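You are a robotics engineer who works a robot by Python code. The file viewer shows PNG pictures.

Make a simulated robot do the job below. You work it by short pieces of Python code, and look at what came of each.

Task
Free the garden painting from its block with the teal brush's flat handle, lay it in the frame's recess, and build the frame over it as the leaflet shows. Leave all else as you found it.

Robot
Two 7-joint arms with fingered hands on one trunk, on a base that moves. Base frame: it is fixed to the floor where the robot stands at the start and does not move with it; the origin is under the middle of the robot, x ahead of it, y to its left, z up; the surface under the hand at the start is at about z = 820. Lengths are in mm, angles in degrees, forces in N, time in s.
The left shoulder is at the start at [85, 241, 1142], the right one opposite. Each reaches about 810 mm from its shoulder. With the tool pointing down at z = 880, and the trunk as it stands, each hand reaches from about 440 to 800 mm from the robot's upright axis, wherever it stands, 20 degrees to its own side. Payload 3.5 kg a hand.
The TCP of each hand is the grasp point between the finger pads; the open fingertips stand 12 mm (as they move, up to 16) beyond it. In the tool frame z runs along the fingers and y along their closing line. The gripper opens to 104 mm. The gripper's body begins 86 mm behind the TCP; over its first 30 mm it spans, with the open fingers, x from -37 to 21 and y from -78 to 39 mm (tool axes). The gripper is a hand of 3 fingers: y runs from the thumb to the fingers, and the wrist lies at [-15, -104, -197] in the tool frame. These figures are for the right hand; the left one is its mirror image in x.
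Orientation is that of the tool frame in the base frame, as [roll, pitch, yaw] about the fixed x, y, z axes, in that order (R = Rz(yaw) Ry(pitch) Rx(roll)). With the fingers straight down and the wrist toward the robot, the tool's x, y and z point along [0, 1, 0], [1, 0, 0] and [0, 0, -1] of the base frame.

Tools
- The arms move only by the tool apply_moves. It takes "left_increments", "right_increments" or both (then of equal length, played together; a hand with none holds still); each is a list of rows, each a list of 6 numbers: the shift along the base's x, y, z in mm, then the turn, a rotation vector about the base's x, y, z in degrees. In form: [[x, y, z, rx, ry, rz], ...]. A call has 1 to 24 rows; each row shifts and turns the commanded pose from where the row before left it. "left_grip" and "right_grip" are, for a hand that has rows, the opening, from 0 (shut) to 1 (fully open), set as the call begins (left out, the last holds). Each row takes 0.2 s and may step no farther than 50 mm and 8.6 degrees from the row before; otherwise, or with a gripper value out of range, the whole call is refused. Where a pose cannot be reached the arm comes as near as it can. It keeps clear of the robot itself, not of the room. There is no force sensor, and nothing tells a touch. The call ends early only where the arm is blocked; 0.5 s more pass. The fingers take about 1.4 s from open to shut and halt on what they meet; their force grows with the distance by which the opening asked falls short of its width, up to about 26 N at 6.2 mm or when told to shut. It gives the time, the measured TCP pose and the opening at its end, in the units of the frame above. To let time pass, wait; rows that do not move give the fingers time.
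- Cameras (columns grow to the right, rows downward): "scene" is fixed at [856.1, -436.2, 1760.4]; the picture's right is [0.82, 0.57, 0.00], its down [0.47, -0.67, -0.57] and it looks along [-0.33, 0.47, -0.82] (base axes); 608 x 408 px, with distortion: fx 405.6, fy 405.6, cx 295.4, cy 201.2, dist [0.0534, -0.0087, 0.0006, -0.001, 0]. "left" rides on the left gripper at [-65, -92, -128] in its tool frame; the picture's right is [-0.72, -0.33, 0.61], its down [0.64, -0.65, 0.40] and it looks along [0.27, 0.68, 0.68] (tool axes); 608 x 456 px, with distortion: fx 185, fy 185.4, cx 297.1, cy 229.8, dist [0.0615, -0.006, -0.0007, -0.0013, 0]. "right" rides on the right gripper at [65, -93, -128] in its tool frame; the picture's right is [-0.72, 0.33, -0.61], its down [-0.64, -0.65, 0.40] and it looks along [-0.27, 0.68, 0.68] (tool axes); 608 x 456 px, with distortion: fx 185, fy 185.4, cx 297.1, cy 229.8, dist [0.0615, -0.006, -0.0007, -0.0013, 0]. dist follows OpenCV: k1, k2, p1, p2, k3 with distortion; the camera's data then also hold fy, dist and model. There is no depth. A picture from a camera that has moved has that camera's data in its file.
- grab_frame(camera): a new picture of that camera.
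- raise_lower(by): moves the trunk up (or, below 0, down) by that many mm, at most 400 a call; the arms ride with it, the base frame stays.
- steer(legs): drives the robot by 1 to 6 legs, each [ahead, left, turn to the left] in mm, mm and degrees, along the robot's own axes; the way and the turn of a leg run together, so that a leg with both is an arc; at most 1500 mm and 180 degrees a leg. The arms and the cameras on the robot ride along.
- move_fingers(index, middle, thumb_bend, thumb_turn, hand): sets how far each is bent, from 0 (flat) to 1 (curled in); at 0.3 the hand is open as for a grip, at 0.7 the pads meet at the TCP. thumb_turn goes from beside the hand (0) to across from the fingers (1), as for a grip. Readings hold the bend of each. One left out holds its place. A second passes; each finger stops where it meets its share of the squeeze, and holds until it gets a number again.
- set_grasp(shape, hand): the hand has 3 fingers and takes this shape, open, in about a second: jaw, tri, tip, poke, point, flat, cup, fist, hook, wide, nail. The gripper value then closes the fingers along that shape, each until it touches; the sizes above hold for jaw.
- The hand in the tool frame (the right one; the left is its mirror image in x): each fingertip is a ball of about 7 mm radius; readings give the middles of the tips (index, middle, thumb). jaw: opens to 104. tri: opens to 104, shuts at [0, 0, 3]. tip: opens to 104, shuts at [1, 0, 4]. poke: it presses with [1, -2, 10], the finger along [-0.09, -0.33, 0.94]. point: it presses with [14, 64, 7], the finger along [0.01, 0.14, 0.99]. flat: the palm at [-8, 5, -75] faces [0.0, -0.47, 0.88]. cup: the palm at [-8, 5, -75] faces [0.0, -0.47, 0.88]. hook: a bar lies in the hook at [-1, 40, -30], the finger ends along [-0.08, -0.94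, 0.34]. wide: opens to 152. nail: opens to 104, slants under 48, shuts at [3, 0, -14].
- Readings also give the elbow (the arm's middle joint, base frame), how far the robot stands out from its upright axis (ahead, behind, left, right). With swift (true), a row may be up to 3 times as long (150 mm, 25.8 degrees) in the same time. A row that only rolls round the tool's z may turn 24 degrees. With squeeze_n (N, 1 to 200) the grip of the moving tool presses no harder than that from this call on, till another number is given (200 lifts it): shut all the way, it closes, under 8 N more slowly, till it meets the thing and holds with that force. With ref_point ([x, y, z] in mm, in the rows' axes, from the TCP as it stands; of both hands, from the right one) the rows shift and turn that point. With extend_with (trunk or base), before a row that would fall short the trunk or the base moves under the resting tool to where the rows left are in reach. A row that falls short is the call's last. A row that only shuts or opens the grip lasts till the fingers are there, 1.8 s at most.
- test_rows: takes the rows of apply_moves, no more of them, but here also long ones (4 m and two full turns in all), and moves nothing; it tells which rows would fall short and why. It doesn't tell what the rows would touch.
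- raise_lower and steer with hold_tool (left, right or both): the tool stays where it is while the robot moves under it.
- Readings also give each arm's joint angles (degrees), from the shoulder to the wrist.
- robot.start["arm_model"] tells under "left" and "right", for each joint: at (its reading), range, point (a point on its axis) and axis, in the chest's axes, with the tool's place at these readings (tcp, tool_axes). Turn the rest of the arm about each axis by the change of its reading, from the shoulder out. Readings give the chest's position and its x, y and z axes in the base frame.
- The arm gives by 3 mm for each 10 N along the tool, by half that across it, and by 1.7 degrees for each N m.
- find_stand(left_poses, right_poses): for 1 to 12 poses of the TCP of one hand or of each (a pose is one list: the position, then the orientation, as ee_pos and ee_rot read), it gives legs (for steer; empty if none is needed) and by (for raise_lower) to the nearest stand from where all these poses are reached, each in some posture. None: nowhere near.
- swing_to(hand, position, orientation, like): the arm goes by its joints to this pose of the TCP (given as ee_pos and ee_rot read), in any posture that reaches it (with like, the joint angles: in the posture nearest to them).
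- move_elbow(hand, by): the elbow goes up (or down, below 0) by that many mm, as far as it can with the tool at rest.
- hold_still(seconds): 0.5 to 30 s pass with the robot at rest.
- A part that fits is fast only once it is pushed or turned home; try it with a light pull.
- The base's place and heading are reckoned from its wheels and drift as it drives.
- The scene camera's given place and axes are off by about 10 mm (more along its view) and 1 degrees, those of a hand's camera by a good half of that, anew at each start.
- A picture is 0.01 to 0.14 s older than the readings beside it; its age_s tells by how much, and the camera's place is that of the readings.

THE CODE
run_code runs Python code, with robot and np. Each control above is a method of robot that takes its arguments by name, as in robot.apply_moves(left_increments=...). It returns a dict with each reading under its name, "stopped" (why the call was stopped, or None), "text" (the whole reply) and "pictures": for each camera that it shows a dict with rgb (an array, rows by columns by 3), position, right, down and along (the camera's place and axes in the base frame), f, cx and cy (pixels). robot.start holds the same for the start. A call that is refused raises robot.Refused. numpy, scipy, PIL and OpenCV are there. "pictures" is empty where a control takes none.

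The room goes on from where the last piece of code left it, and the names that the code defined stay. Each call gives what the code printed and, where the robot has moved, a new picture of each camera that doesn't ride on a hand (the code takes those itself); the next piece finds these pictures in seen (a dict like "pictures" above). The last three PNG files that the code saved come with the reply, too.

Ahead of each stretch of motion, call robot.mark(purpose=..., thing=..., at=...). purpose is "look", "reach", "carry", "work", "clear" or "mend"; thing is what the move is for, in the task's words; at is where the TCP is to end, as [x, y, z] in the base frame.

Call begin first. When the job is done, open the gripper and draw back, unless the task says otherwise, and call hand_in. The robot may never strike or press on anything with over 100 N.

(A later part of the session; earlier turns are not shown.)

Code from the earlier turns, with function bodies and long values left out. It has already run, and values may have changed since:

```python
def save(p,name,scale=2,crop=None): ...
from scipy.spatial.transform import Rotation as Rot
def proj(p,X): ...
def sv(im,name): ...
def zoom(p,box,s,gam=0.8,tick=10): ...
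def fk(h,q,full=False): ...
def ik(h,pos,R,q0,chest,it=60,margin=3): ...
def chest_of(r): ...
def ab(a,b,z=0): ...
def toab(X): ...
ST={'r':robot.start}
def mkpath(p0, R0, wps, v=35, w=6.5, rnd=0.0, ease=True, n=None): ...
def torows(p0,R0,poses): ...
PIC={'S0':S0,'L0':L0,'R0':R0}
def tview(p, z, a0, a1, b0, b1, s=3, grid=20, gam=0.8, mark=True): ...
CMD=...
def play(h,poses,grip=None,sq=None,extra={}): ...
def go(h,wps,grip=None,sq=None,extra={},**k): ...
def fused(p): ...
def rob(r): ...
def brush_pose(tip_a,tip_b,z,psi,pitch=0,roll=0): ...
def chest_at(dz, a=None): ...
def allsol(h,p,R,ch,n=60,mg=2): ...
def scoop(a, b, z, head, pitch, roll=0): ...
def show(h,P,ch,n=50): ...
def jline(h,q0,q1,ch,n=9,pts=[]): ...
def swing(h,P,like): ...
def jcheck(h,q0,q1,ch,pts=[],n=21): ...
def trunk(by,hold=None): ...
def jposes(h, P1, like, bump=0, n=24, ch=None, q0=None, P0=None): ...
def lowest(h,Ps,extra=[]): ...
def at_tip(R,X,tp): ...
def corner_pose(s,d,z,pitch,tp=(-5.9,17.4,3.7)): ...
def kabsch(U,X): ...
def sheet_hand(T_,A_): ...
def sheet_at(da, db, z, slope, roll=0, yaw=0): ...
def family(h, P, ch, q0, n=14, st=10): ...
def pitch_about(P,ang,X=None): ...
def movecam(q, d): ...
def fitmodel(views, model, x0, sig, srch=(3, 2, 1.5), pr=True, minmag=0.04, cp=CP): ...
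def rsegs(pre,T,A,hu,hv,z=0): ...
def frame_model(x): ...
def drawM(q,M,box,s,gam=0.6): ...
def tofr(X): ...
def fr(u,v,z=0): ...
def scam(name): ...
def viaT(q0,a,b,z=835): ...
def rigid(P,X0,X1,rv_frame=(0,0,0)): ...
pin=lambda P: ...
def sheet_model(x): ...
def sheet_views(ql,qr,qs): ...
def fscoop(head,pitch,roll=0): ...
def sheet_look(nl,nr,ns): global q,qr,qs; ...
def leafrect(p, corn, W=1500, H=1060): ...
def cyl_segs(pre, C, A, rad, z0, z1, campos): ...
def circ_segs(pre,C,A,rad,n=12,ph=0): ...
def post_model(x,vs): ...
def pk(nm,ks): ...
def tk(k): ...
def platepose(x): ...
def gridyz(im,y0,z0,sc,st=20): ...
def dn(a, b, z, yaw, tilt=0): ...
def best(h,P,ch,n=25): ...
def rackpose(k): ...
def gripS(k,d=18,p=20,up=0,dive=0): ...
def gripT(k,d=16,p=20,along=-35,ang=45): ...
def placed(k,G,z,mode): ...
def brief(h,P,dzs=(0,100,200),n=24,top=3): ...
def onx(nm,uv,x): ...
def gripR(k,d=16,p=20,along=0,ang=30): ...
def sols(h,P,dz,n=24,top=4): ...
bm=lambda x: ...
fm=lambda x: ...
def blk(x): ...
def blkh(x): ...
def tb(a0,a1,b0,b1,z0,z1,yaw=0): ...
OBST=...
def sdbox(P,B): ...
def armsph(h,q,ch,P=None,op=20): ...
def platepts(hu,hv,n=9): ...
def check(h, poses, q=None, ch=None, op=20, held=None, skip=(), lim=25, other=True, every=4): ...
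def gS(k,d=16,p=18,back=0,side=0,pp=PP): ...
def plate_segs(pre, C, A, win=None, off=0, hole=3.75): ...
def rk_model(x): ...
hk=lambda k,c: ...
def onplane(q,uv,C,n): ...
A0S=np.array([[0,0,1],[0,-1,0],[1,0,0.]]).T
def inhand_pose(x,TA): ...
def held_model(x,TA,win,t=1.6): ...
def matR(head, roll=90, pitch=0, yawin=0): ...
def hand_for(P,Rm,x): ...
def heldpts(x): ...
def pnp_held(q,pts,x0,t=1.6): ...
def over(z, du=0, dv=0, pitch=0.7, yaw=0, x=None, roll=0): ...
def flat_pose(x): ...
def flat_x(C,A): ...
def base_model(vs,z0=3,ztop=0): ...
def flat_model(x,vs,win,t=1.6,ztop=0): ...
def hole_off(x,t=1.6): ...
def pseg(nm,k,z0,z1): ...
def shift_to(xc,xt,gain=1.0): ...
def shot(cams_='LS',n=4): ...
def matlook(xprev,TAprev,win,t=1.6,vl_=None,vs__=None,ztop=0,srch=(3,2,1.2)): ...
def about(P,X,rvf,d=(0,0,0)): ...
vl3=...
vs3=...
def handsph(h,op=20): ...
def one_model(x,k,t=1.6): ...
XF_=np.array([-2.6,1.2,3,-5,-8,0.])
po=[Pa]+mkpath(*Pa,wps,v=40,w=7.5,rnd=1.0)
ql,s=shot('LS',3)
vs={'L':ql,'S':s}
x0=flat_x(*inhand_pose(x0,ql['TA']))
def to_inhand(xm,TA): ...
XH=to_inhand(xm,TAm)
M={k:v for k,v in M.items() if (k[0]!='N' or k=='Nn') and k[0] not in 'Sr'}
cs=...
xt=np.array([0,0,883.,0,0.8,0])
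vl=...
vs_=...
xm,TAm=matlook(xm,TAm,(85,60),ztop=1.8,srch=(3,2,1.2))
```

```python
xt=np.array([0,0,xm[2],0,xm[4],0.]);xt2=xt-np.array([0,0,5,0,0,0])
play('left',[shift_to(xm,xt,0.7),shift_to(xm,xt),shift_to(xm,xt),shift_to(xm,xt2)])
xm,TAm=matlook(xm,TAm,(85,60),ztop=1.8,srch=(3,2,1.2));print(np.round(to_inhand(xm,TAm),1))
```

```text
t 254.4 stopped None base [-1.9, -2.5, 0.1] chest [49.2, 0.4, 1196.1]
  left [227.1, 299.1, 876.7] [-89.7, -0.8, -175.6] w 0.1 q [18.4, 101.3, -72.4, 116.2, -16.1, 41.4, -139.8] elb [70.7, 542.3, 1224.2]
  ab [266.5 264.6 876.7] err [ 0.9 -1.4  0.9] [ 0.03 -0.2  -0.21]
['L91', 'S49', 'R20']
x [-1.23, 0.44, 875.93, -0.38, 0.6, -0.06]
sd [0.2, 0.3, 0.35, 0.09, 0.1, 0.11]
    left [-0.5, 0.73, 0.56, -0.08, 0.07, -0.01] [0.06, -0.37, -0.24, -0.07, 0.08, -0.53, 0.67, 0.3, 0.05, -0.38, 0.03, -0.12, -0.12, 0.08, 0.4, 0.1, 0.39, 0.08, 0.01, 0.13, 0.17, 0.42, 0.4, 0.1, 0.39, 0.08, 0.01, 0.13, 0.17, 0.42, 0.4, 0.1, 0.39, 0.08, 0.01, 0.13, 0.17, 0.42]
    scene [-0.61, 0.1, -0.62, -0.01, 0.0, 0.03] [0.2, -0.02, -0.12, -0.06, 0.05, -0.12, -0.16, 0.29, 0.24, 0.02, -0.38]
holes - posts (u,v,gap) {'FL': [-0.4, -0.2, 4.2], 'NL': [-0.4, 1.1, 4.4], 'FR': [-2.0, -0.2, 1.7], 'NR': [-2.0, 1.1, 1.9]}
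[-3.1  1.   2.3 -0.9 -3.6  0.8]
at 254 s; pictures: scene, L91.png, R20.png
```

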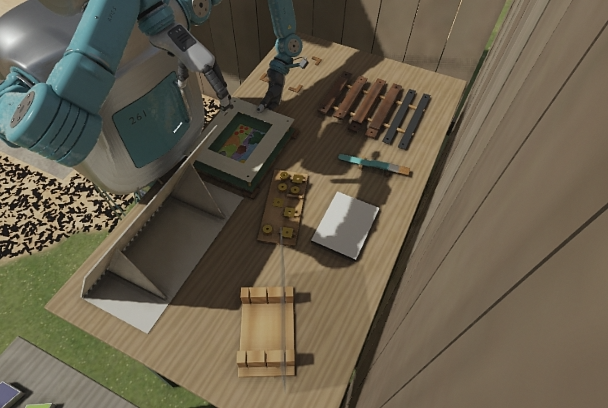

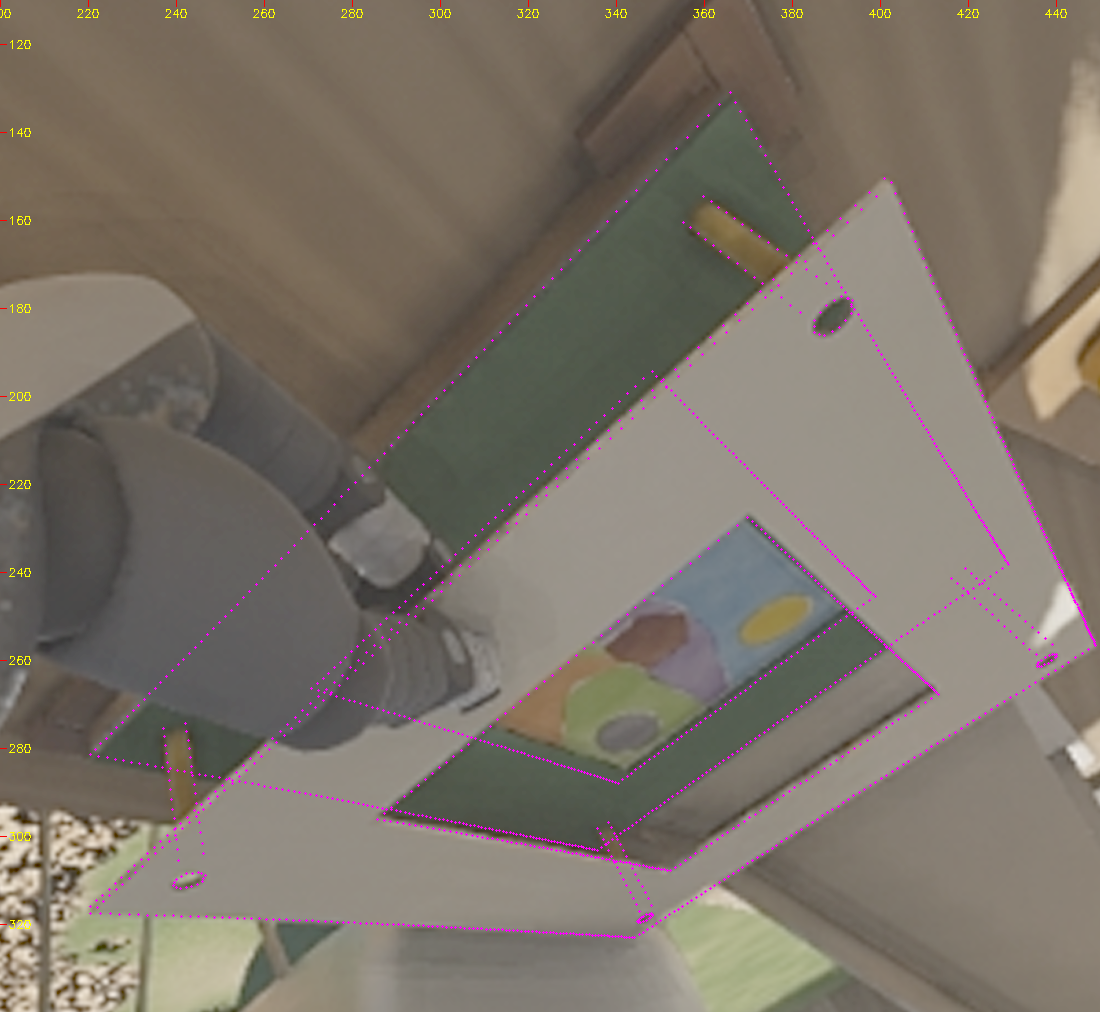

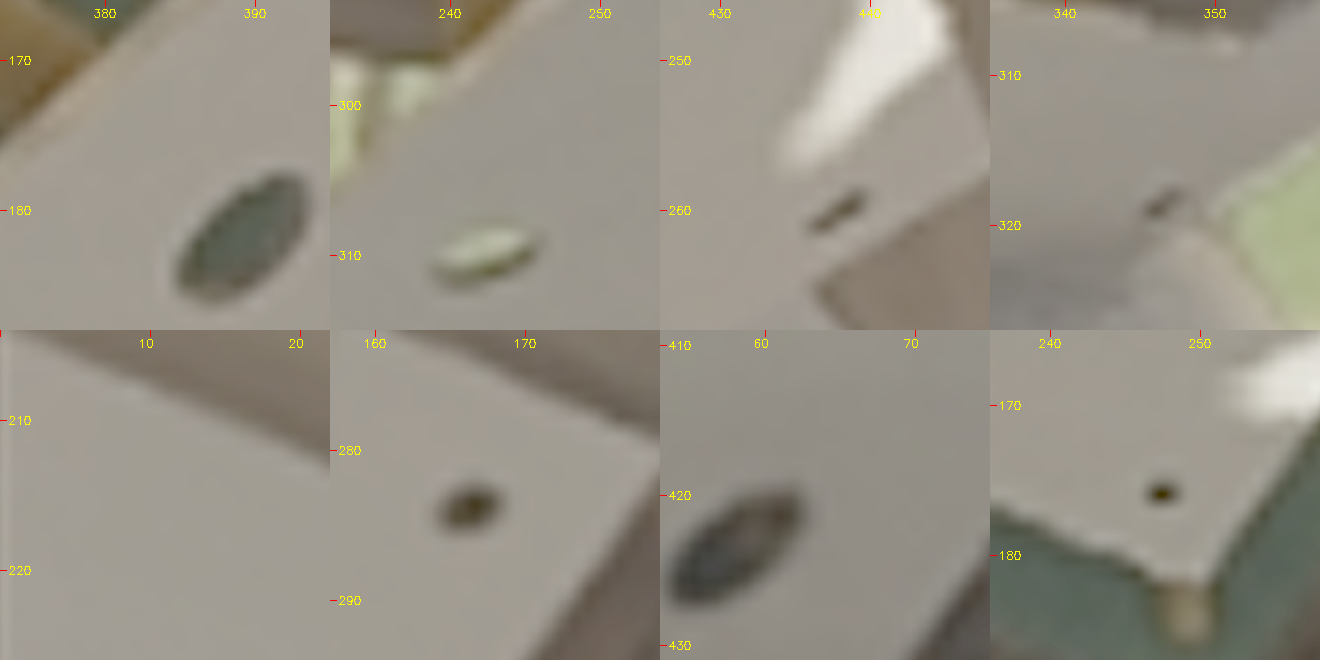

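```python
xt=np.array([0.15,0,xm[2],0.08,xm[4],0.])
play('left',[shift_to(xm,xt,0.5),shift_to(xm,xt)])
xm,TAm=matlook(xm,TAm,(85,60),ztop=1.8,srch=(3,2,1.2));print(np.round(to_inhand(xm,TAm),1))
```

```text
t 255.0 stopped None base [-1.9, -2.5, 0.1] chest [49.2, 0.3, 1196.1]
  left [227.0, 298.8, 876.6] [-89.7, -0.9, -175.0] w 0.1 q [18.4, 101.4, -72.8, 116.4, -15.5, 41.0, -140.2] elb [72.8, 542.0, 1227.0]
  ab [266.4 264.3 876.6] err [ 0.4 -1.2  0.8] [ 0.04 -0.04 -0.08]
['L92', 'S50', 'R21']
x [-0.82, -0.11, 876.32, -0.14, 0.41, -0.13]
sd [0.21, 0.28, 0.34, 0.09, 0.1, 0.11]
    left [-0.3, 0.12, 0.94, -0.08, 0.03, -0.11] [0.03, -0.44, -0.24, -0.05, 0.05, -0.53, 0.55, 0.2, 0.11, -0.46, -0.04, -0.23, 0.11, 0.16, 0.37, -0.05, 0.31, 0.08, -0.09, -0.01, 0.02, 0.37, 0.37, -0.05, 0.31, 0.08, -0.09, -0.01, 0.02, 0.37, 0.37, -0.05, 0.31, 0.08, -0.09, -0.01, 0.02, 0.37]
    scene [-0.28, 0.5, -0.4, -0.01, 0.0, 0.04] [0.28, -0.07, -0.09, -0.04, -0.03, -0.06, -0.24, 0.26, 0.22, 0.01, -0.27]
holes - posts (u,v,gap) {'FL': [-0.5, -0.3, 4.1], 'NL': [-0.5, 0.1, 4.5], 'FR': [-1.1, -0.3, 2.4], 'NR': [-1.1, 0.1, 2.8]}
[-3.3  1.2  2.7 -0.8 -3.4  0.8]
at 255 s; pictures: scene, L92.png, R21.png
```

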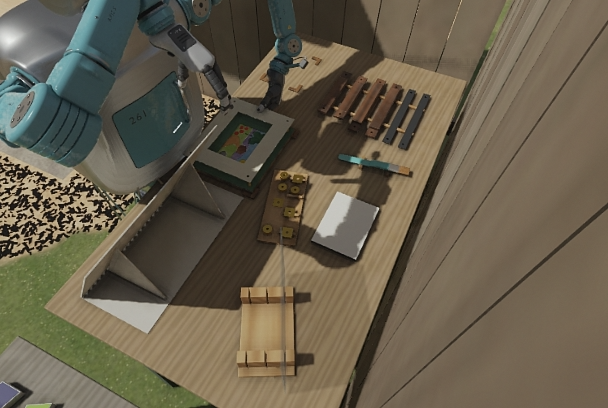

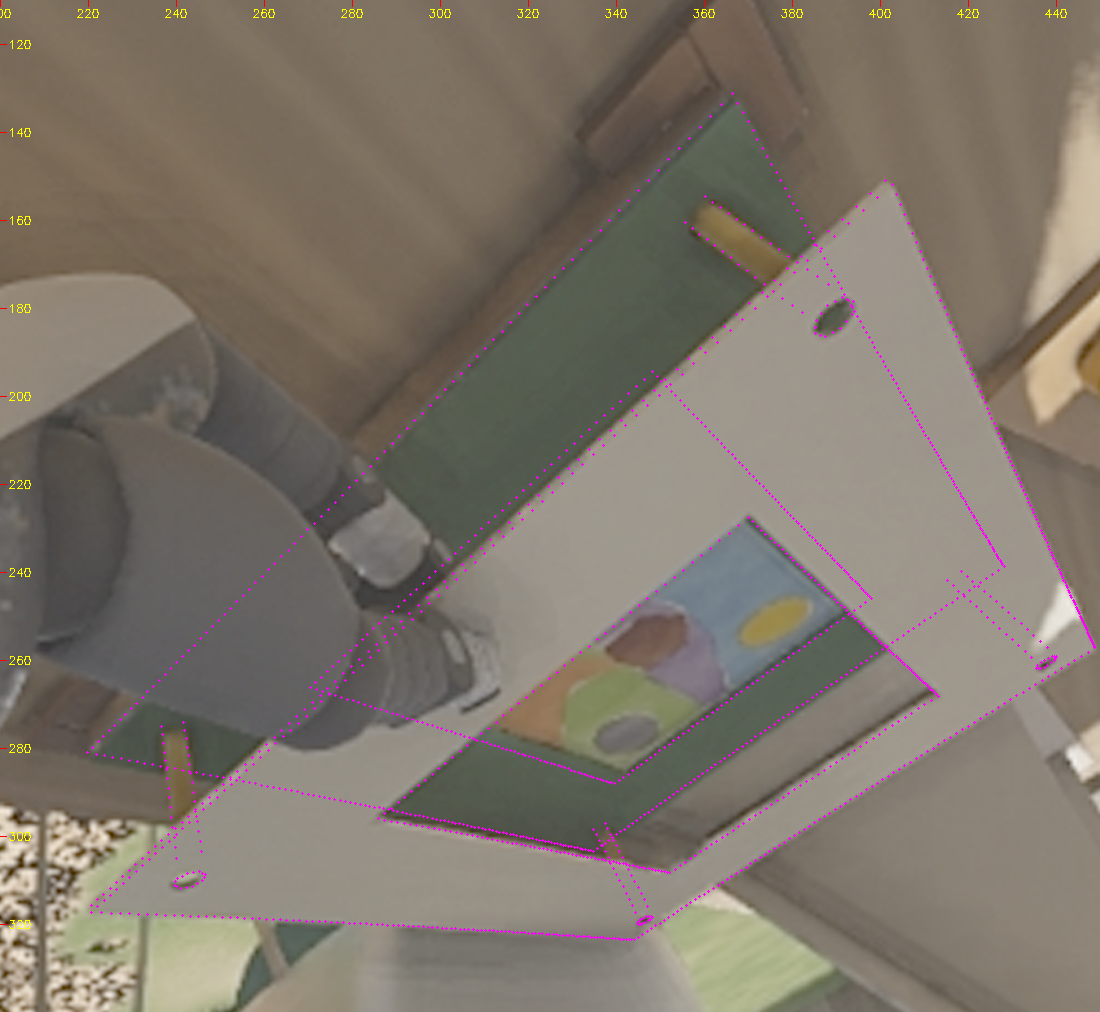

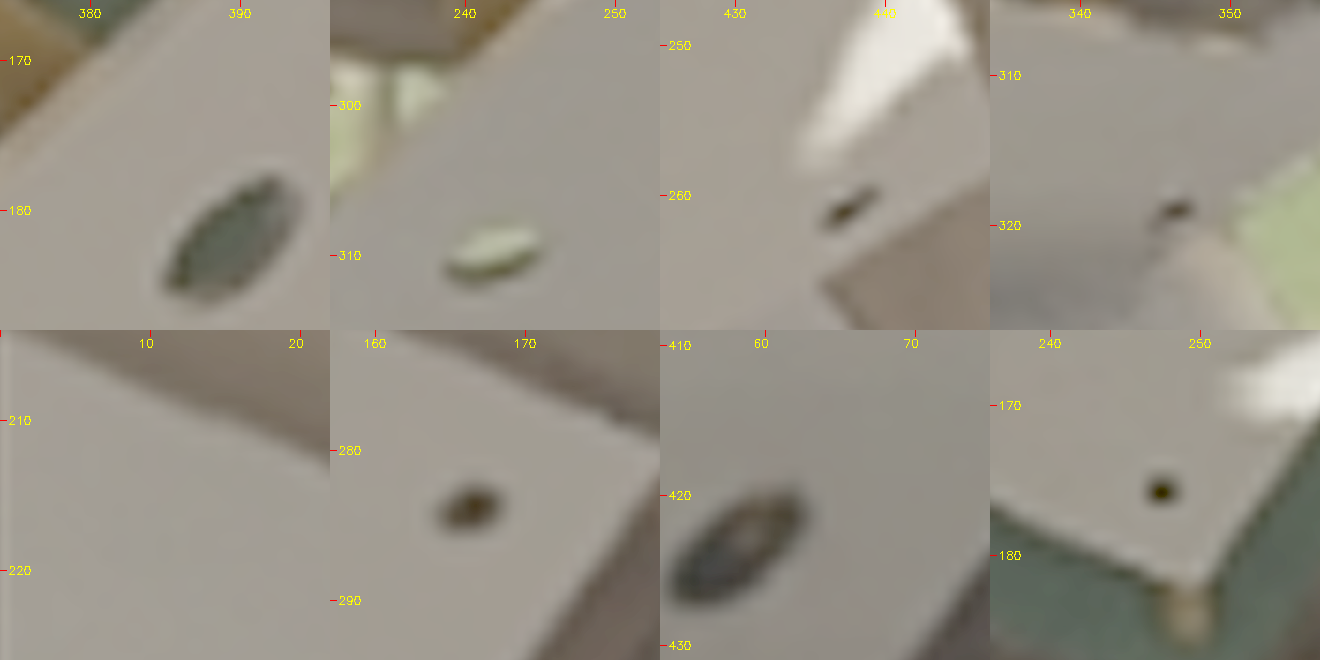

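```python
xt=np.array([0.2,0,xm[2],0.05,xm[4],0.]);xt2=xt+np.array([0,0,-4.5,0,1.0,0])
play('left',[shift_to(xm,xt),shift_to(xm,(xt+xt2)/2),shift_to(xm,xt2)])
xm,TAm=matlook(xm,TAm,(85,60),ztop=1.8,srch=(4,2,1.2));print(np.round(to_inhand(xm,TAm),1))
```

```text
t 255.8 stopped None base [-1.9, -2.5, 0.1] chest [49.2, 0.3, 1196.1]
  left [227.0, 299.0, 875.5] [-90.5, -0.7, -175.0] w 0.1 q [18.3, 101.5, -72.5, 116.8, -16.3, 40.0, -139.6] elb [72.8, 542.0, 1227.0]
  ab [266.4 264.5 875.5] err [-0.2 -1.1  2.1] [-0.17 -0.16 -0.28]
['L93', 'S51', 'R22']
x [0.08, -0.22, 874.12, 0.12, 0.76, -0.09]
sd [0.2, 0.28, 0.34, 0.09, 0.1, 0.11]
    left [-0.32, 0.44, 0.54, -0.15, 0.03, -0.06] [0.06, -0.31, -0.23, -0.06, 0.05, -0.47, 0.66, 0.3, 0.05, -0.45, -0.03, -0.17, -0.07, -0.05, 0.33, 0.33, 0.28, 0.07, 0.09, 0.04, 0.19, 0.3, 0.33, 0.33, 0.28, 0.07, 0.09, 0.04, 0.19, 0.3, 0.33, 0.33, 0.28, 0.07, 0.09, 0.04, 0.19, 0.3]
    scene [0.04, -0.17, -0.27, 0.02, -0.0, 0.04] [0.08, -0.04, -0.21, 0.01, 0.08, -0.12, -0.22, 0.29, 0.11, -0.03, -0.3]
holes - posts (u,v,gap) {'FL': [-0.2, -0.0, 2.7], 'NL': [-0.2, -0.4, 3.0], 'FR': [0.3, -0.0, -0.5], 'NR': [0.3, -0.4, -0.2]}
[-3.1  1.1  2.4 -0.4 -3.6  0.6]
at 256 s; pictures: scene, L93.png, R22.png
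```

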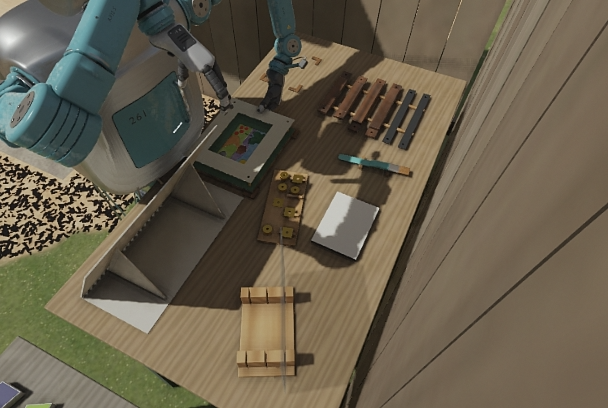

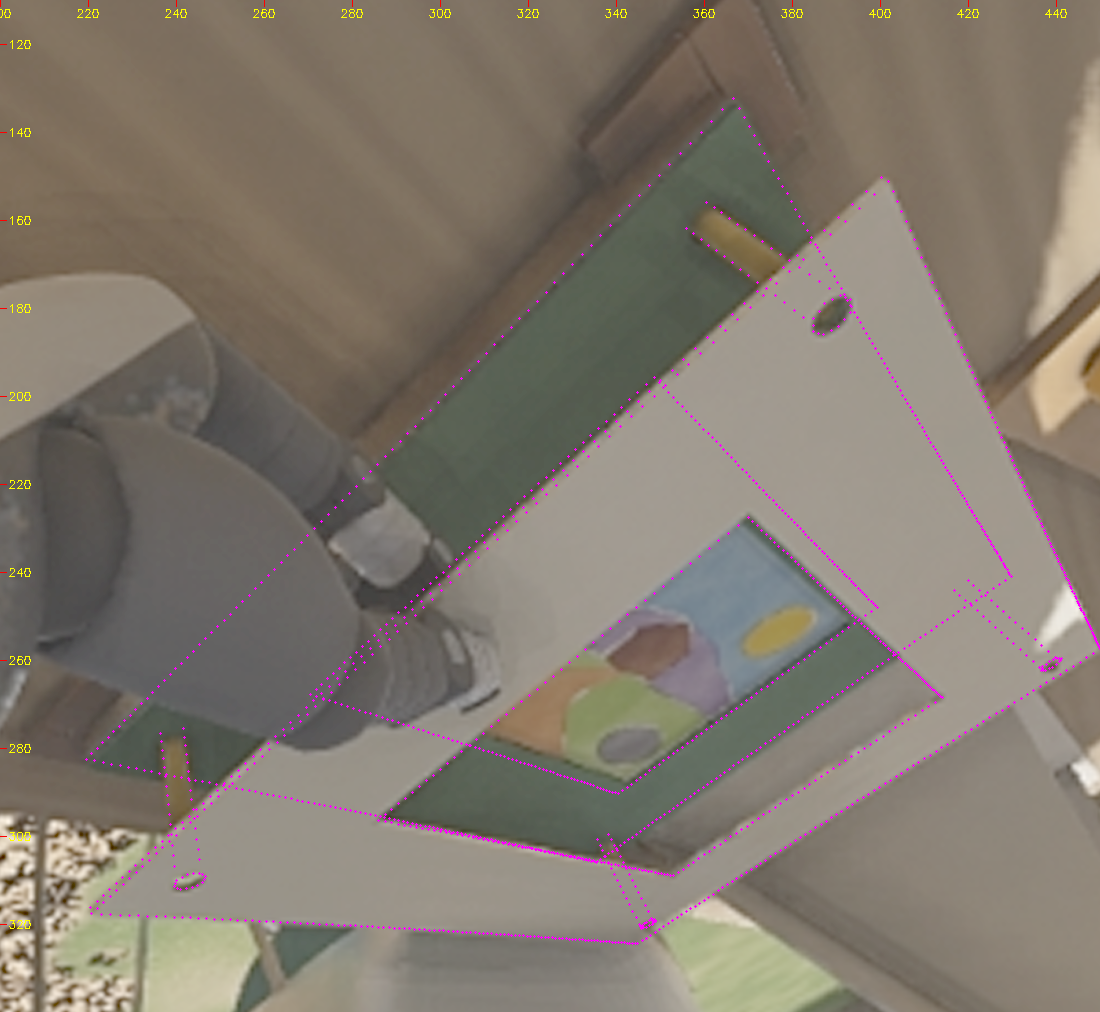

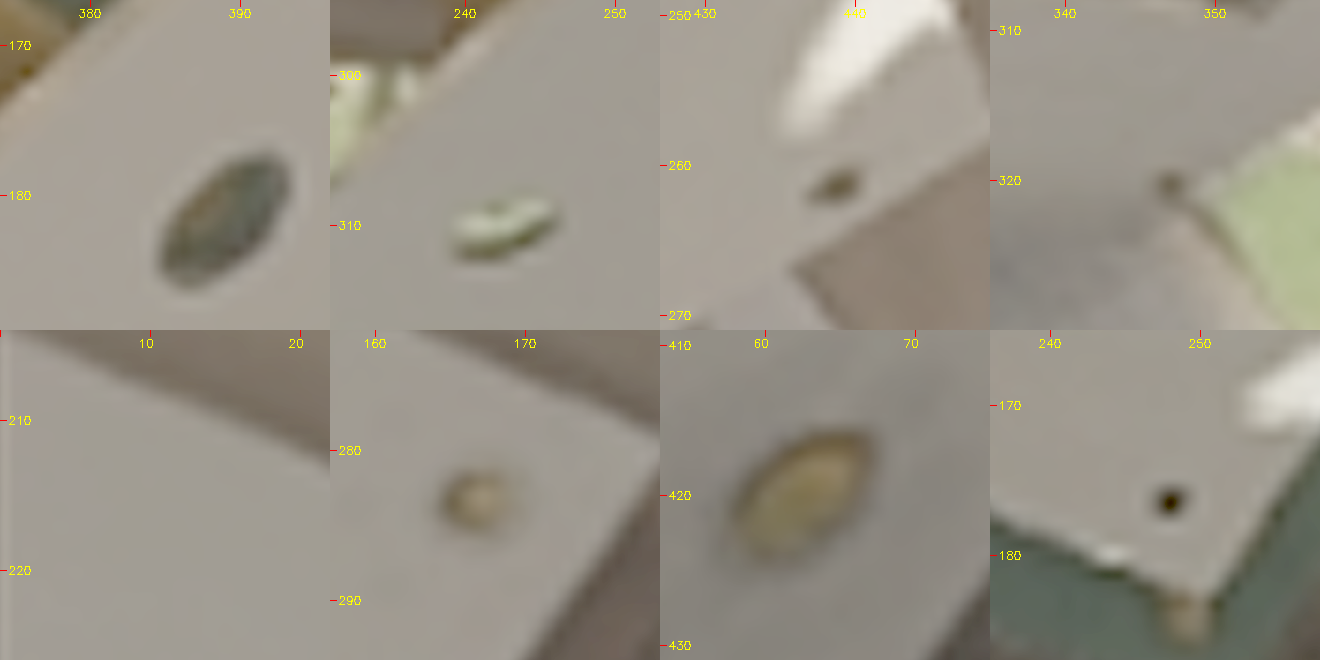

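```python
P=CMD['left'];X=P[0]+P[1]@np.array([0,0,3.])
play('left',[about(P,X,(0.5,0,0),(0,0.2,-3)),about(P,X,(1.5,0,0),(0,0.3,-5)),about(P,X,(4.5,0,0),(0,0.3,-7.5)),about(P,X,(9,0,0),(0,0.5,-10))]);print(ST['r']['left_fingertips'])
ql,s=shot('LS',2);sv(zoom(ql,(200,110,480,370),4,0.6),'r.png')
```

```text
t 257.1 stopped None base [-1.9, -2.5, 0.1] chest [49.1, 0.1, 1196.1]
  left [228.3, 298.4, 866.5] [-99.7, -1.0, -174.7] w 0.1 q [14.0, 104.7, -67.0, 122.9, -27.3, 30.5, -127.3] elb [72.8, 537.5, 1241.7]
  ab [267.6 263.7 866.5] err [ 1.  -2.3  2.6] [ 0.03 -0.35 -0.16]
[[-6.2, 4.1, 4.1], [11.5, 6.5, 3.1], [-1.3, -5.1, 2.6]]
['L94', 'S52']
at 257 s; pictures: scene, r.png
```

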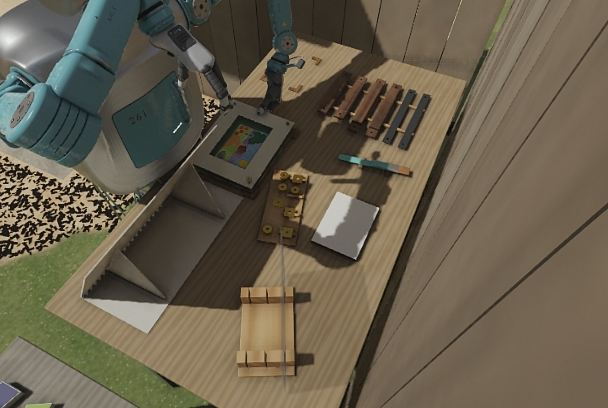

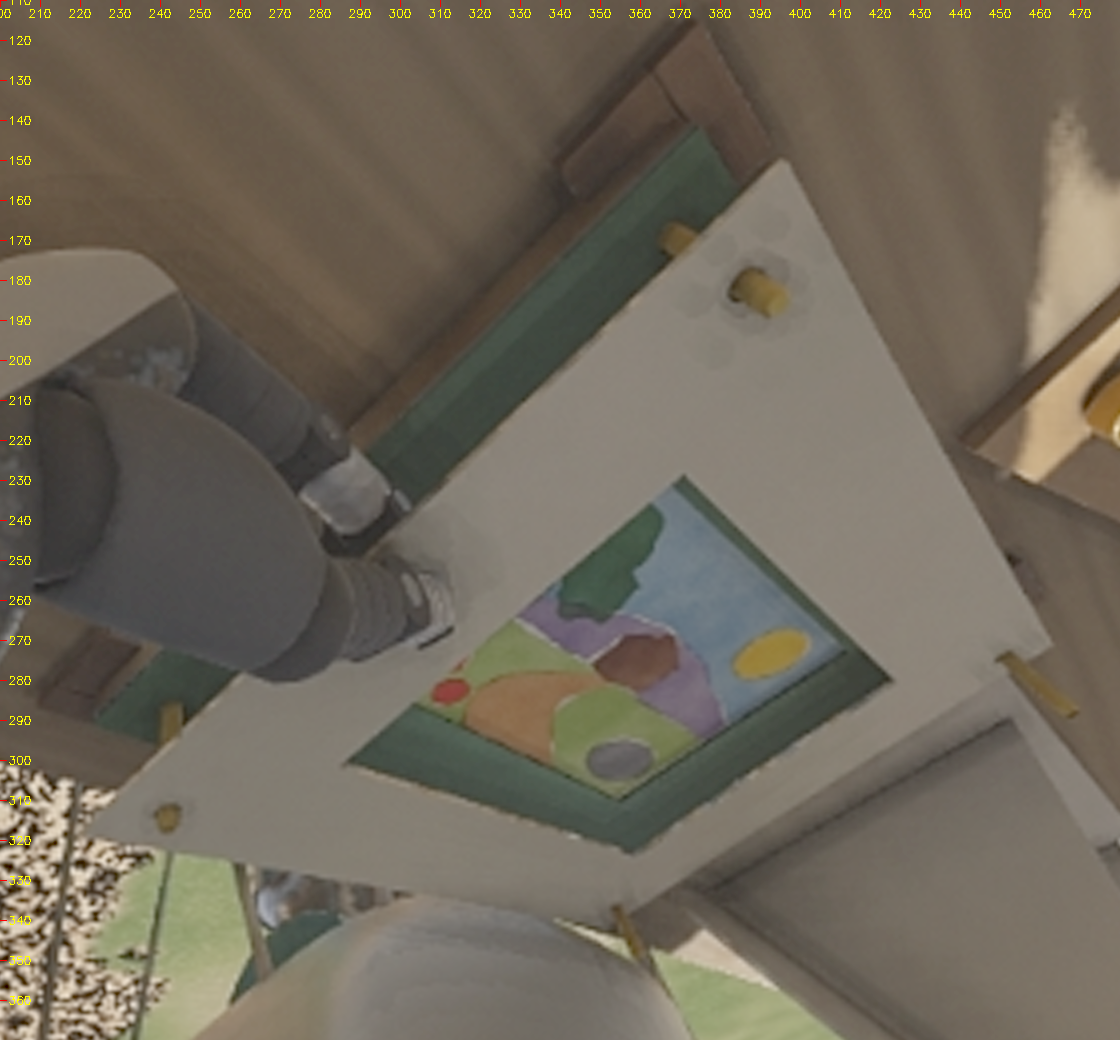

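```python
P=CMD['left'];X=P[0]+P[1]@np.array([0,0,3.])
play('left',[about(P,X,(3.5,0,0),(0,0.3,-1.5)),about(P,X,(7.5,0,0),(0,0.6,-3.2)),about(P,X,(11,0,0),(0,1,-4.5))])
z0=ST['r']['left_ee_pos'][2]
robot.mark(purpose='clear',thing='cream mat',at=[float(x) for x in fr(0,175,50)])
P=CMD['left'];X=P[0]+P[1]@np.array([0,0,3.]);dz=863-z0
po=[about(P,X,(2,0,0),(0,3,dz)),about(P,X,(5,0,0),(0,7,dz-3)),about(P,X,(8,0,0),(0,11,dz-7)),about(P,X,(9,0,0),(0,16,dz-9)),about(P,X,(9,0,0),(0,23,dz-9)),about(P,X,(9,0,0),(0,34,dz-4)),about(P,X,(9,0,0),(0,48,dz+14))]
play('left',po,grip=0.06)
ql,s,qr=shot('LSR');sv(zoom(ql,(200,110,520,400),3.6,0.6),'s.png')
vs={'L':ql,'S':s}
xg,cs=fitmodel([(ql,vl3,4,0.3),(s,vs3,6,0.2)],lambda x:flat_model(x,vs,(85,60)),[0,0,836,0,0,0],[2,2,4,1,2,2],srch=(3,2,1.2),minmag=0.03);hole_off(xg)
```

```text
t 258.2 stopped None base [-1.9, -2.5, 0.1] chest [48.7, -0.9, 1196.4]
  left [228.3, 298.8, 861.8] [-110.7, -1.9, -174.3] w 0.1 q [0.7, 110.0, -53.3, 130.7, -48.0, 20.2, -102.3] elb [94.4, 534.2, 1272.0]
  ab [267.7 264.1 861.8] err [ 1.1 -2.8  1.8] [ 0.06  0.   -0.07]
t 260.1 stopped None base [-1.9, -2.5, 0.1] chest [49.1, -0.6, 1196.3]
  left [221.1, 346.5, 876.9] [-119.8, -2.2, -174.1] w 5.6 q [3.7, 119.4, -56.4, 131.8, -50.0, 21.1, -99.9] elb [93.6, 514.1, 1317.2]
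  ab [267.2 312.4 876.9] err [ 1.  -2.3  1.3] [ 0.16 -0.1  -0.21]
['L95', 'S53', 'R23']
x [0.04, -0.08, 836.04, -0.05, -0.05, -0.01]
sd [0.22, 0.35, 0.81, 0.09, 0.1, 0.13]
    left [-0.4, -0.11, 0.07, -0.03, 0.03, -0.01] [0.18, -0.06, -0.02, 0.04, -0.55, 0.8, -0.57, 0.01, -0.01, 0.06, 0.17, -0.07]
    scene [-0.5, 0.07, -0.6, -0.01, 0.0, -0.0] [0.09, -0.0, -0.03, 0.03, -0.3, -0.35, 0.49, 0.47]
holes - posts (u,v,gap) {'FL': [0.1, -0.2, -37.0], 'NL': [0.1, -0.0, -37.0], 'FR': [-0.1, -0.2, -36.8], 'NR': [-0.1, -0.0, -36.7]}
at 260 s; pictures: scene, s.png
```

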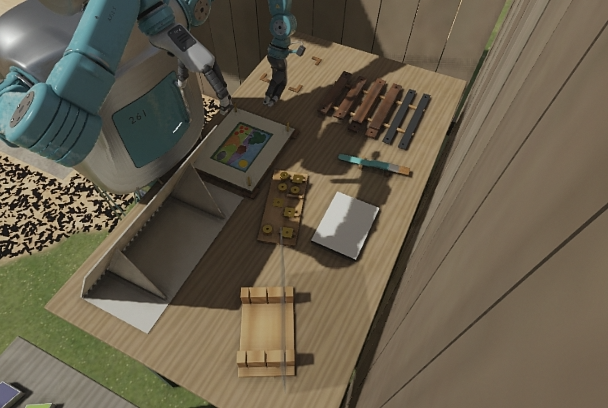

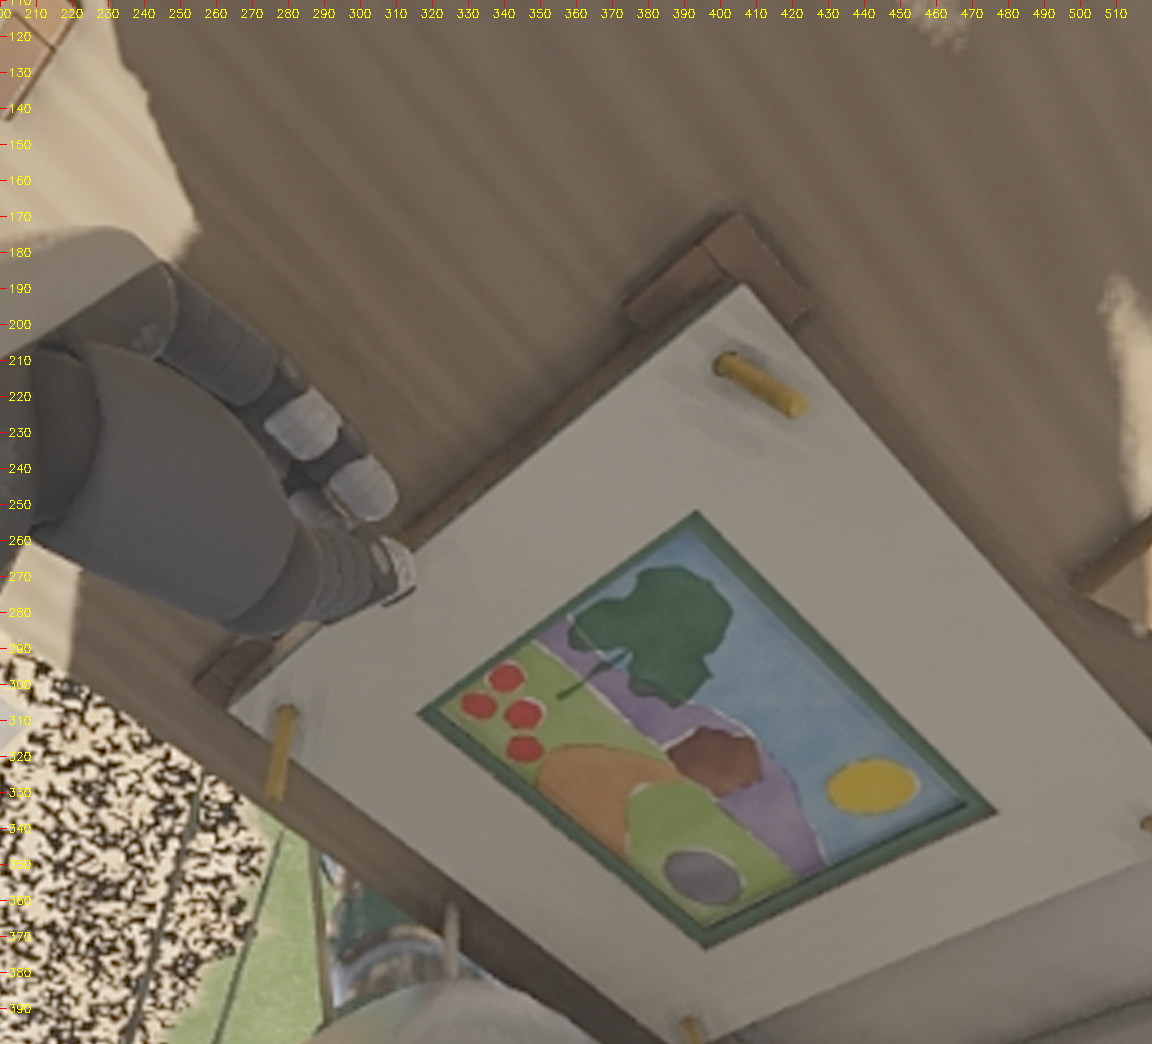

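```python
del OBST['cream']
cand=[]
for nm,p in PIC.items():
    if nm[0]!='L' or 'tcp' not in p: continue
    q=fused(p);X=ab(677,378,831);c=proj(q,[X])[0]
    if 10<c[0]<600 and 10<c[1]<446: d=q['position']-X;cand.append((round(float(np.linalg.norm(d))),round(float(d[2])),nm,np.round(c).tolist()))
print(sorted(cand)[:14])
ims=[tview(fused(PIC[n]),831.6,520,730,350,650,2.4,20,0.6) for n in ('L2','L3','L48','L49')]
sv(np.vstack([np.hstack(ims[:2]),np.hstack(ims[2:])]),'t.png')
```

```text
[(168, 144, 'L12', [437.0, 441.0]), (172, 127, 'L47', [332.0, 444.0]), (192, 118, 'L16', [368.0, 436.0]), (195, 121, 'L15', [371.0, 431.0]), (196, 155, 'L46', [358.0, 427.0]), (204, 183, 'L3', [464.0, 422.0]), (209, 172, 'L48', [365.0, 423.0]), (218, 173, 'L21', [328.0, 427.0]), (318, 261, 'L2', [363.0, 388.0]), (343, 116, 'L71', [223.0, 239.0]), (352, 163, 'L72', [233.0, 246.0]), (370, 171, 'L70', [248.0, 250.0]), (428, 344, 'L1', [325.0, 334.0]), (431, 125, 'L73', [104.0, 399.0])]
at 260 s; pictures: t.png
```

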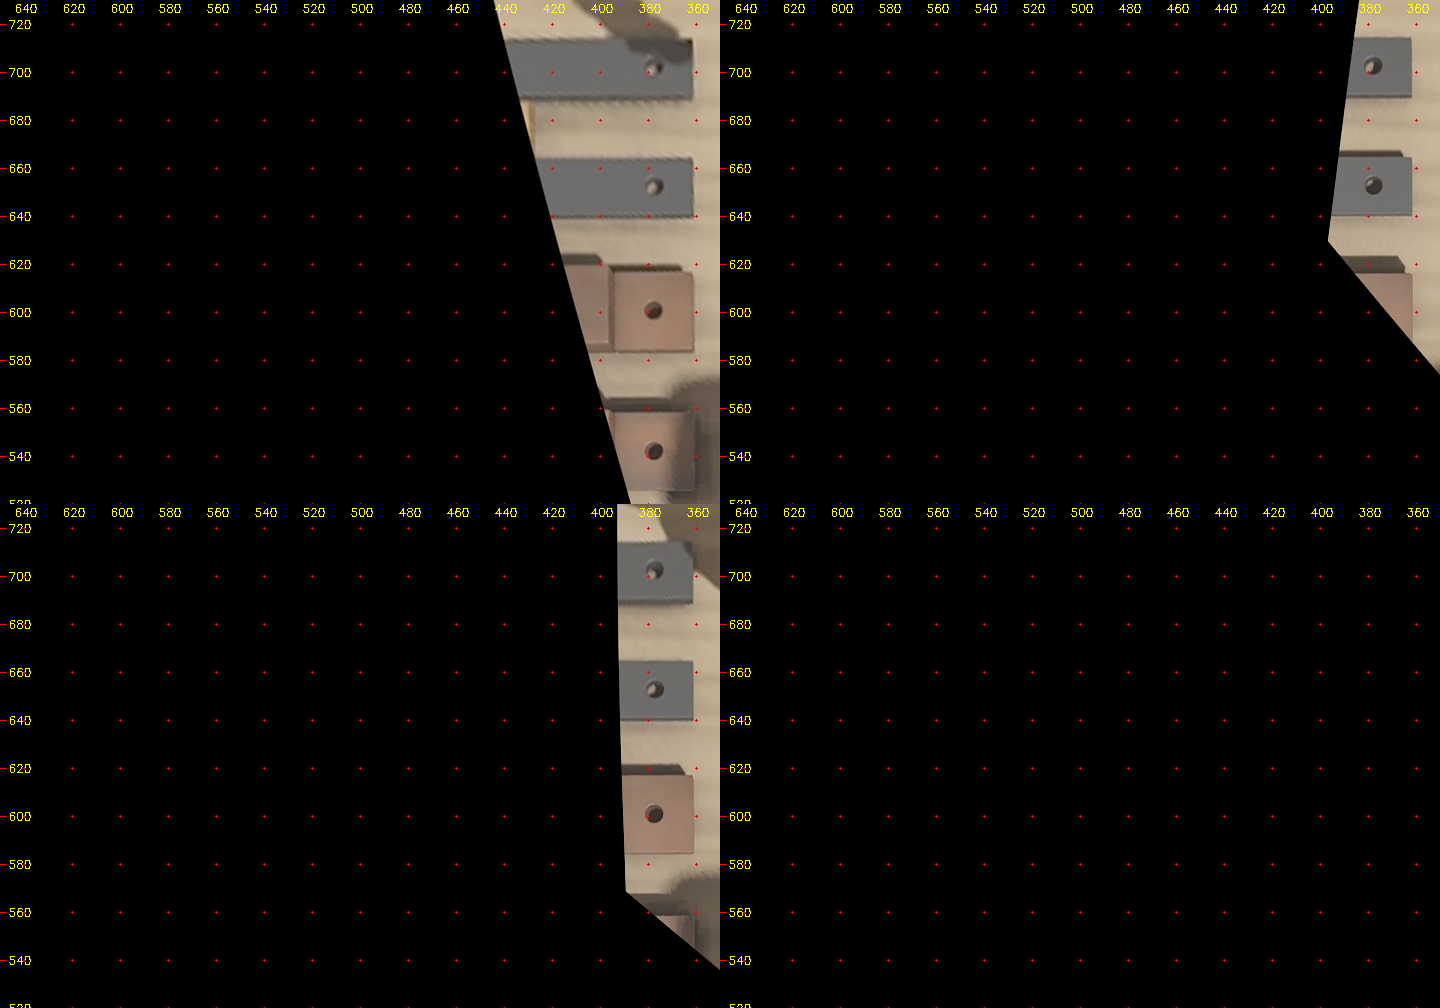

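```python
for k,P,dzs in [('s1 pick',dn(652.6,497,833,0),(0,50,100)),('s2 pick',dn(702.4,497,833,0),(0,30)),('far y0 high',dn(364.5,143,885,0),(100,150,200)),('far y0 low',dn(364.5,143,845,0),(100,150,200)),('near y180 high',dn(176.5,141.5,885,180),(100,150,200)),('near y180 low',dn(176.5,141.5,845,180),(150,200,250))]:
    print(k)
    for dz in dzs: sols('left',P,dz,top=2,n=20)
```

```text
s1 pick
    0 [55, 65, -41, 61, 74, -50, -4] m59 elb [ 272.  471. 1053.]
    0 [47, 58, -20, 61, 62, -58, -7] m57 elb [ 274.  457. 1023.]
    50 [81, 61, -100, 49, 109, -29, -12] m46 elb [ 296.  455. 1138.]
    50 [49, 52, -25, 49, 64, -51, -14] m46 elb [ 281.  436. 1062.]
    100 [65, 47, -74, 23, 108, -34, -32] m20 elb [ 313.  401. 1134.]
    100 [56, 41, -22, 23, 63, -44, -33] m20 elb [ 310.  391. 1114.]
s2 pick
    0 [65, 36, 13, 36, 27, -65, -31] m33 elb [ 353.  377. 1024.]
    0 [76, 54, -63, 36, 86, -47, -17] m33 elb [ 335.  426. 1072.]
    30 none
far y0 high
    100 [44, 54, -79, 141, 10, -93, 89] m2 elb [ 246.  437. 1088.]
    100 [80, 50, -118, 141, 16, -88, 113] m2 elb [ 316.  417. 1173.]
    150 [-15, 0, -11, 131, -14, -78, 16] m12 elb [  5. 237. 999.]
    150 [54, 52, -99, 131, 7, -83, 101] m12 elb [ 261.  427. 1158.]
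    200 [6, 39, -49, 120, -5, -76, 68] m24 elb [ 123.  402. 1101.]
    200 [-10, 21, -26, 120, -10, -72, 42] m24 elb [  44.  335. 1059.]
far y0 low
    100 [58, 53, -101, 135, 7, -86, 102] m8 elb [ 276.  428. 1112.]
    100 [89, 40, -137, 135, 13, -82, 129] m8 elb [ 350.  374. 1195.]
    150 [50, 49, -100, 124, 3, -79, 102] m19 elb [ 256.  420. 1141.]
    150 [-18, -20, 2, 124, -15, -64, -5] m3 elb [ -18.  144. 1019.]
    200 [-18, -4, -6, 112, -14, -58, 14] m18 elb [ -13.  218. 1051.]
    200 [72, 33, -137, 112, 6, -70, 132] m10 elb [ 318.  349. 1239.]
near y180 high
    100 [74, 45, -108, 136, 93, -73, -85] m8 elb [ 325.  394. 1151.]
    100 [56, 47, -89, 136, 89, -86, -85] m8 elb [ 289.  406. 1100.]
    150 [63, 44, -105, 126, -92, 74, 88] m18 elb [ 296.  393. 1167.]
    150 [40, 45, -79, 126, -99, 92, 86] m18 elb [ 241.  402. 1108.]
    200 [36, 42, -81, 115, 77, -88, -102] m27 elb [ 224.  393. 1147.]
    200 [18, 37, -60, 115, -112, 103, 74] m12 elb [ 168.  382. 1104.]
near y180 low
    150 [47, 43, -93, 119, -100, 81, 83] m24 elb [ 260.  395. 1120.]
    150 [32, 42, -76, 119, 75, -92, -100] m23 elb [ 221.  396. 1086.]
    200 [75, 25, -139, 107, -77, 44, 74] m8 elb [ 335.  308. 1248.]
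    200 [6, 28, -47, 107, -125, 109, 62] m6 elb [ 119.  353. 1073.]
    250 [50, 32, -113, 93, 90, -62, -112] m33 elb [ 265.  343. 1219.]
    250 [9, 27, -53, 93, 56, -99, -124] m15 elb [ 125.  344. 1125.]
at 260 s; pictures: none, as the robot has not moved
```

```python
Pp=dn(654,497,875,0)
po,q1,e=jposes('left',Pp,[60,60,-55,55,80,-45,-10],bump=55,n=20);print(np.round(q1),e)
print(np.round(np.max([[np.linalg.norm(r[:3]),np.linalg.norm(r[3:])] for r in torows(*CMD['left'],po)],0),1))
check('left',po,op=30,every=2)
full=po+[dn(654,497,833,0)]
t=robot.test_rows(left_increments=torows(*CMD['left'],full));print(t['text'][:300]);print([k for k in t.keys()])
```

```text
[ 62.  62. -54.  53.  79. -46.  -7.] 0.00018722162087250852
[53.8 13.9]
   0 [318 324 884] [ 13 117 -60 128 -47  20 -92] 0.0
   2 [415 359 912] [ 25 113 -63 122 -44  16 -72] 0.001
   4 [495 412 945] [ 29 109 -61 115 -45   9 -47] 0.001
   6 [553 473 974] [ 18 108 -49 108 -34  -1 -31] 0.0
   8 [587 533 989] [  8 106 -35 101  -8  -8 -31] 0.001
   10 [605 581 985] [ -4 101 -19  93  20 -14 -35] 0.0
   12 [612 607 964] [-34 100  13  85  35 -20 -25] 0.0
   14 [618 606 933] [-46 111  14  77  44 -15   5] 0.0
   16 [627 579 901] [-53 130  -5  68  75   2  27] 0.0
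   18 [644 528 879] [-64 144 -20  58  69  23  82] 0.0
   19 [654 497 875] [-65 138  -6  53  41  23 111] 0.0
  clearances {'rails': (20.5, 19, 'h1')}
every row is in reach
left fingertips at the last pose, as now bent (base frame): [[591.0, 577.0, 830.0], [588.0, 594.0, 831.0], [569.0, 580.0, 831.0]]
['stopped', 'text', 'every row is in reach', 'left fingertips at the last pose, as now bent (base frame)', 'pictures']
at 260 s; pictures: scene
```

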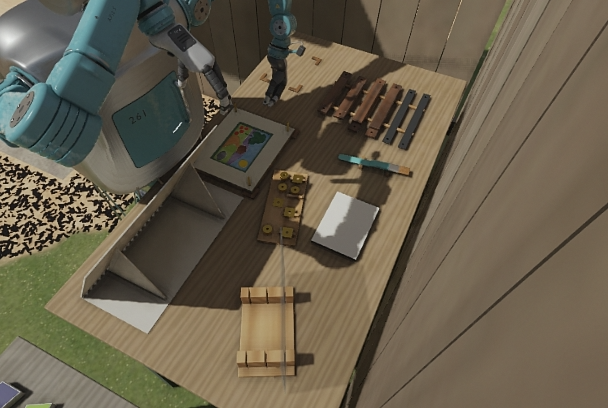

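```python
P=CMD['left']
def tst(h,poses,P0=None):
    t=robot.test_rows(**{h+'_increments':torows(*(CMD[h] if P0 is None else P0),poses)});return t['text'].split('\n'+h+' fingertips')[0][:260]
for nm,wps in (('direct',[(ab(330,335,915),P[1]),Pp]),('j',None)):
    po2=mkpath(*P,wps,v=40,w=7.5,rnd=1.5) if wps else po
    if wps: check('left',po2,op=30,every=3)
    print(nm,len(po2),tst('left',po2))
    for y in (70,-70,-150): print('  then yaw',y,tst('left',po2[1::2]+[Pp,dn(640,497,875,y/2),dn(520,497,875,y)]))
```

```text
0 [280 319 884] [ 10 118 -58 130 -52  27 -97] 0.0
   3 [358 349 911] [ 27 109 -52 117 -64  50 -91] 0.0
   6 [425 382 903] [  33   96  -45  106  -81   62 -100] 0.001
   9 [492 416 895] [  42   84  -45   94  -96   67 -118] 0.0
   12 [558 449 887] [  61   77  -62   81 -102   59 -140] 0.0
   15 [625 483 879] [  75   69  -80   64  -95   44 -168] 0.0
   16 [644 492 876] [  86   68  -98   62  -90   36 -172] 0.04
   17 [654 497 875] [  89   67 -104   61  -90   31 -172] 0.07
  clearances {'rails': (20.5, 17, 'h1')}
direct 18 left hand would fall short: row 17, 18 (row 17: joint 1, 7 at its end (1 is at the shoulder); short by 18.0 mm and 5.0 degrees; another posture of the arm reaches the last pose; with extend_with the robot looks for a place from which the rows are in reach)
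  then yaw 70 left hand would fall short: row 9, 10 (row 9: joint 1, 7 at its end (1 is at the shoulder); short by 30.0 mm and 9.0 degrees; another posture of the arm reaches the last pose; with extend_with the robot looks for a place from which the rows are in reach)
  then yaw -70 left hand would fall short: row 9, 10, 11, 12 (row 9: joint 1, 7 at its end (1 is at the shoulder); short by 30.0 mm and 9.0 degrees; another posture of the arm reaches the last pose; with extend_with the robot looks for a place from which the rows are in reac
  then yaw -150 left hand would fall short: row 9, 10, 11, 12 (row 9: joint 1, 7 at its end (1 is at the shoulder); short by 30.0 mm and 9.0 degrees; the last pose is in reach with the trunk moved by -100.0 mm; with extend_with the robot looks for a place from which the rows 
j 20 every row is in reach
  then yaw 70 every row is in reach
  then yaw -70 every row is in reach
  then yaw -150 left hand would fall short: row 12, 13 (row 12: the arm is stretched; short by 8.0 mm and 44.0 degrees; the last pose is in reach with the trunk moved by -100.0 mm; with extend_with the robot looks for a place from which the rows are in reach)
at 260 s; pictures: scene
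```

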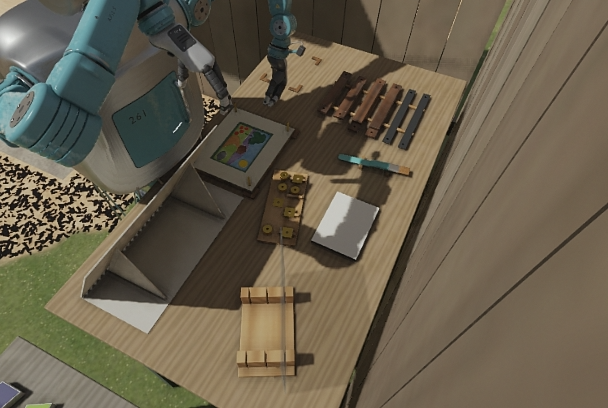

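```python
def jclear(h,P1,like,op=30,held=None,skip=(),n=20,P0=None,q0=None,ch=None):
    ch=chest_of(ST['r']) if ch is None else ch;q0=np.array(ST['r'][h+'_joint angles']) if q0 is None else q0;q1,e=ik(h,*P1,like,ch,80,4);worst={};tr=[]
    for s_ in np.linspace(0,1,n+1):
        q=q0+(q1-q0)*s_;C,r,nm=armsph(h,q,ch,None,op);T,A=fk(h,q);T=ch[0]+ch[1]@T;A=ch[1]@A;tr.append(np.round(toab(T)).astype(int).tolist())
        if held is not None: C=np.vstack([C,held@A.T+T]);r=np.r_[r,np.full(len(held),1.5)];nm=nm+['held']*len(held)
        for k,B in OBST.items():
            if k in skip: continue
            d=sdbox(C,B)-r;j=int(d.argmin())
            if d[j]<worst.get(k,(30,))[0]: worst[k]=(round(float(d[j]),1),round(s_,2),nm[j])
    print(np.round(q1),round(e,4),tr[::2]);print(worst);return q1
Pp=dn(654,497,895,0)
q1=jclear('left',Pp,[55,65,-45,55,75,-50,-5])
```

```text
[ 59.  62. -45.  56.  74. -52.  -6.] 0.0004 [[267, 312, 877], [374, 334, 883], [468, 376, 905], [540, 433, 932], [587, 497, 954], [612, 555, 963], [622, 596, 956], [625, 612, 936], [629, 599, 912], [639, 558, 895], [654, 497, 895]]
{'table': (22.2, np.float64(0.05), 'h4'), 'rails': (10.5, np.float64(0.15), 'h4')}
at 260 s; pictures: none, as the robot has not moved
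```

```python
robot.mark(purpose='reach',thing='dark strip',at=[float(x) for x in ab(654,497,833)])
go('left',[(CMD['left'][0]+ab(25,8,42),CMD['left'][1])],grip=0.28,sq=10)
Pp=dn(654,497,885,0)
swing('left',Pp,[59,62,-45,56,74,-52,-6]);print(ST['r']['left_fingertips'])
ql,s=shot('LS');save(PIC[ql['name']],'u.png',2.5)
```

```text
t 261.0 stopped None base [-1.9, -2.5, 0.1] chest [48.8, -0.6, 1196.3]
  left [247.3, 357.5, 920.4] [-119.8, -2.2, -174.1] w 26.3 q [11.3, 124.1, -54.1, 130.7, -43.9, 31.1, -100.9] elb [75.7, 503.0, 1344.2]
  ab [294.6 319.6 920.4] err [ 3.4 -3.1  2.8] [ 0.16 -0.1  -0.21]
t 264.1 stopped None base [-1.9, -2.5, 0.1] chest [49.4, 0.2, 1195.5]
  left [577.8, 583.5, 884.1] [179.9, 0.0, 98.0] w 26.6 q [58.6, 61.3, -45.1, 55.0, 74.2, -50.3, -6.5] elb [209.4, 495.1, 1104.4]
  ab [653.4 497.4 884.1] err [-0.6  0.4 -0.9] [-0.  -0.1 -0. ]
[[-6.1, 21.4, 4.0], [10.0, 21.2, 3.9], [-0.2, -22.1, 2.4]]
['L96', 'S54']
at 264 s; pictures: scene, u.png
```

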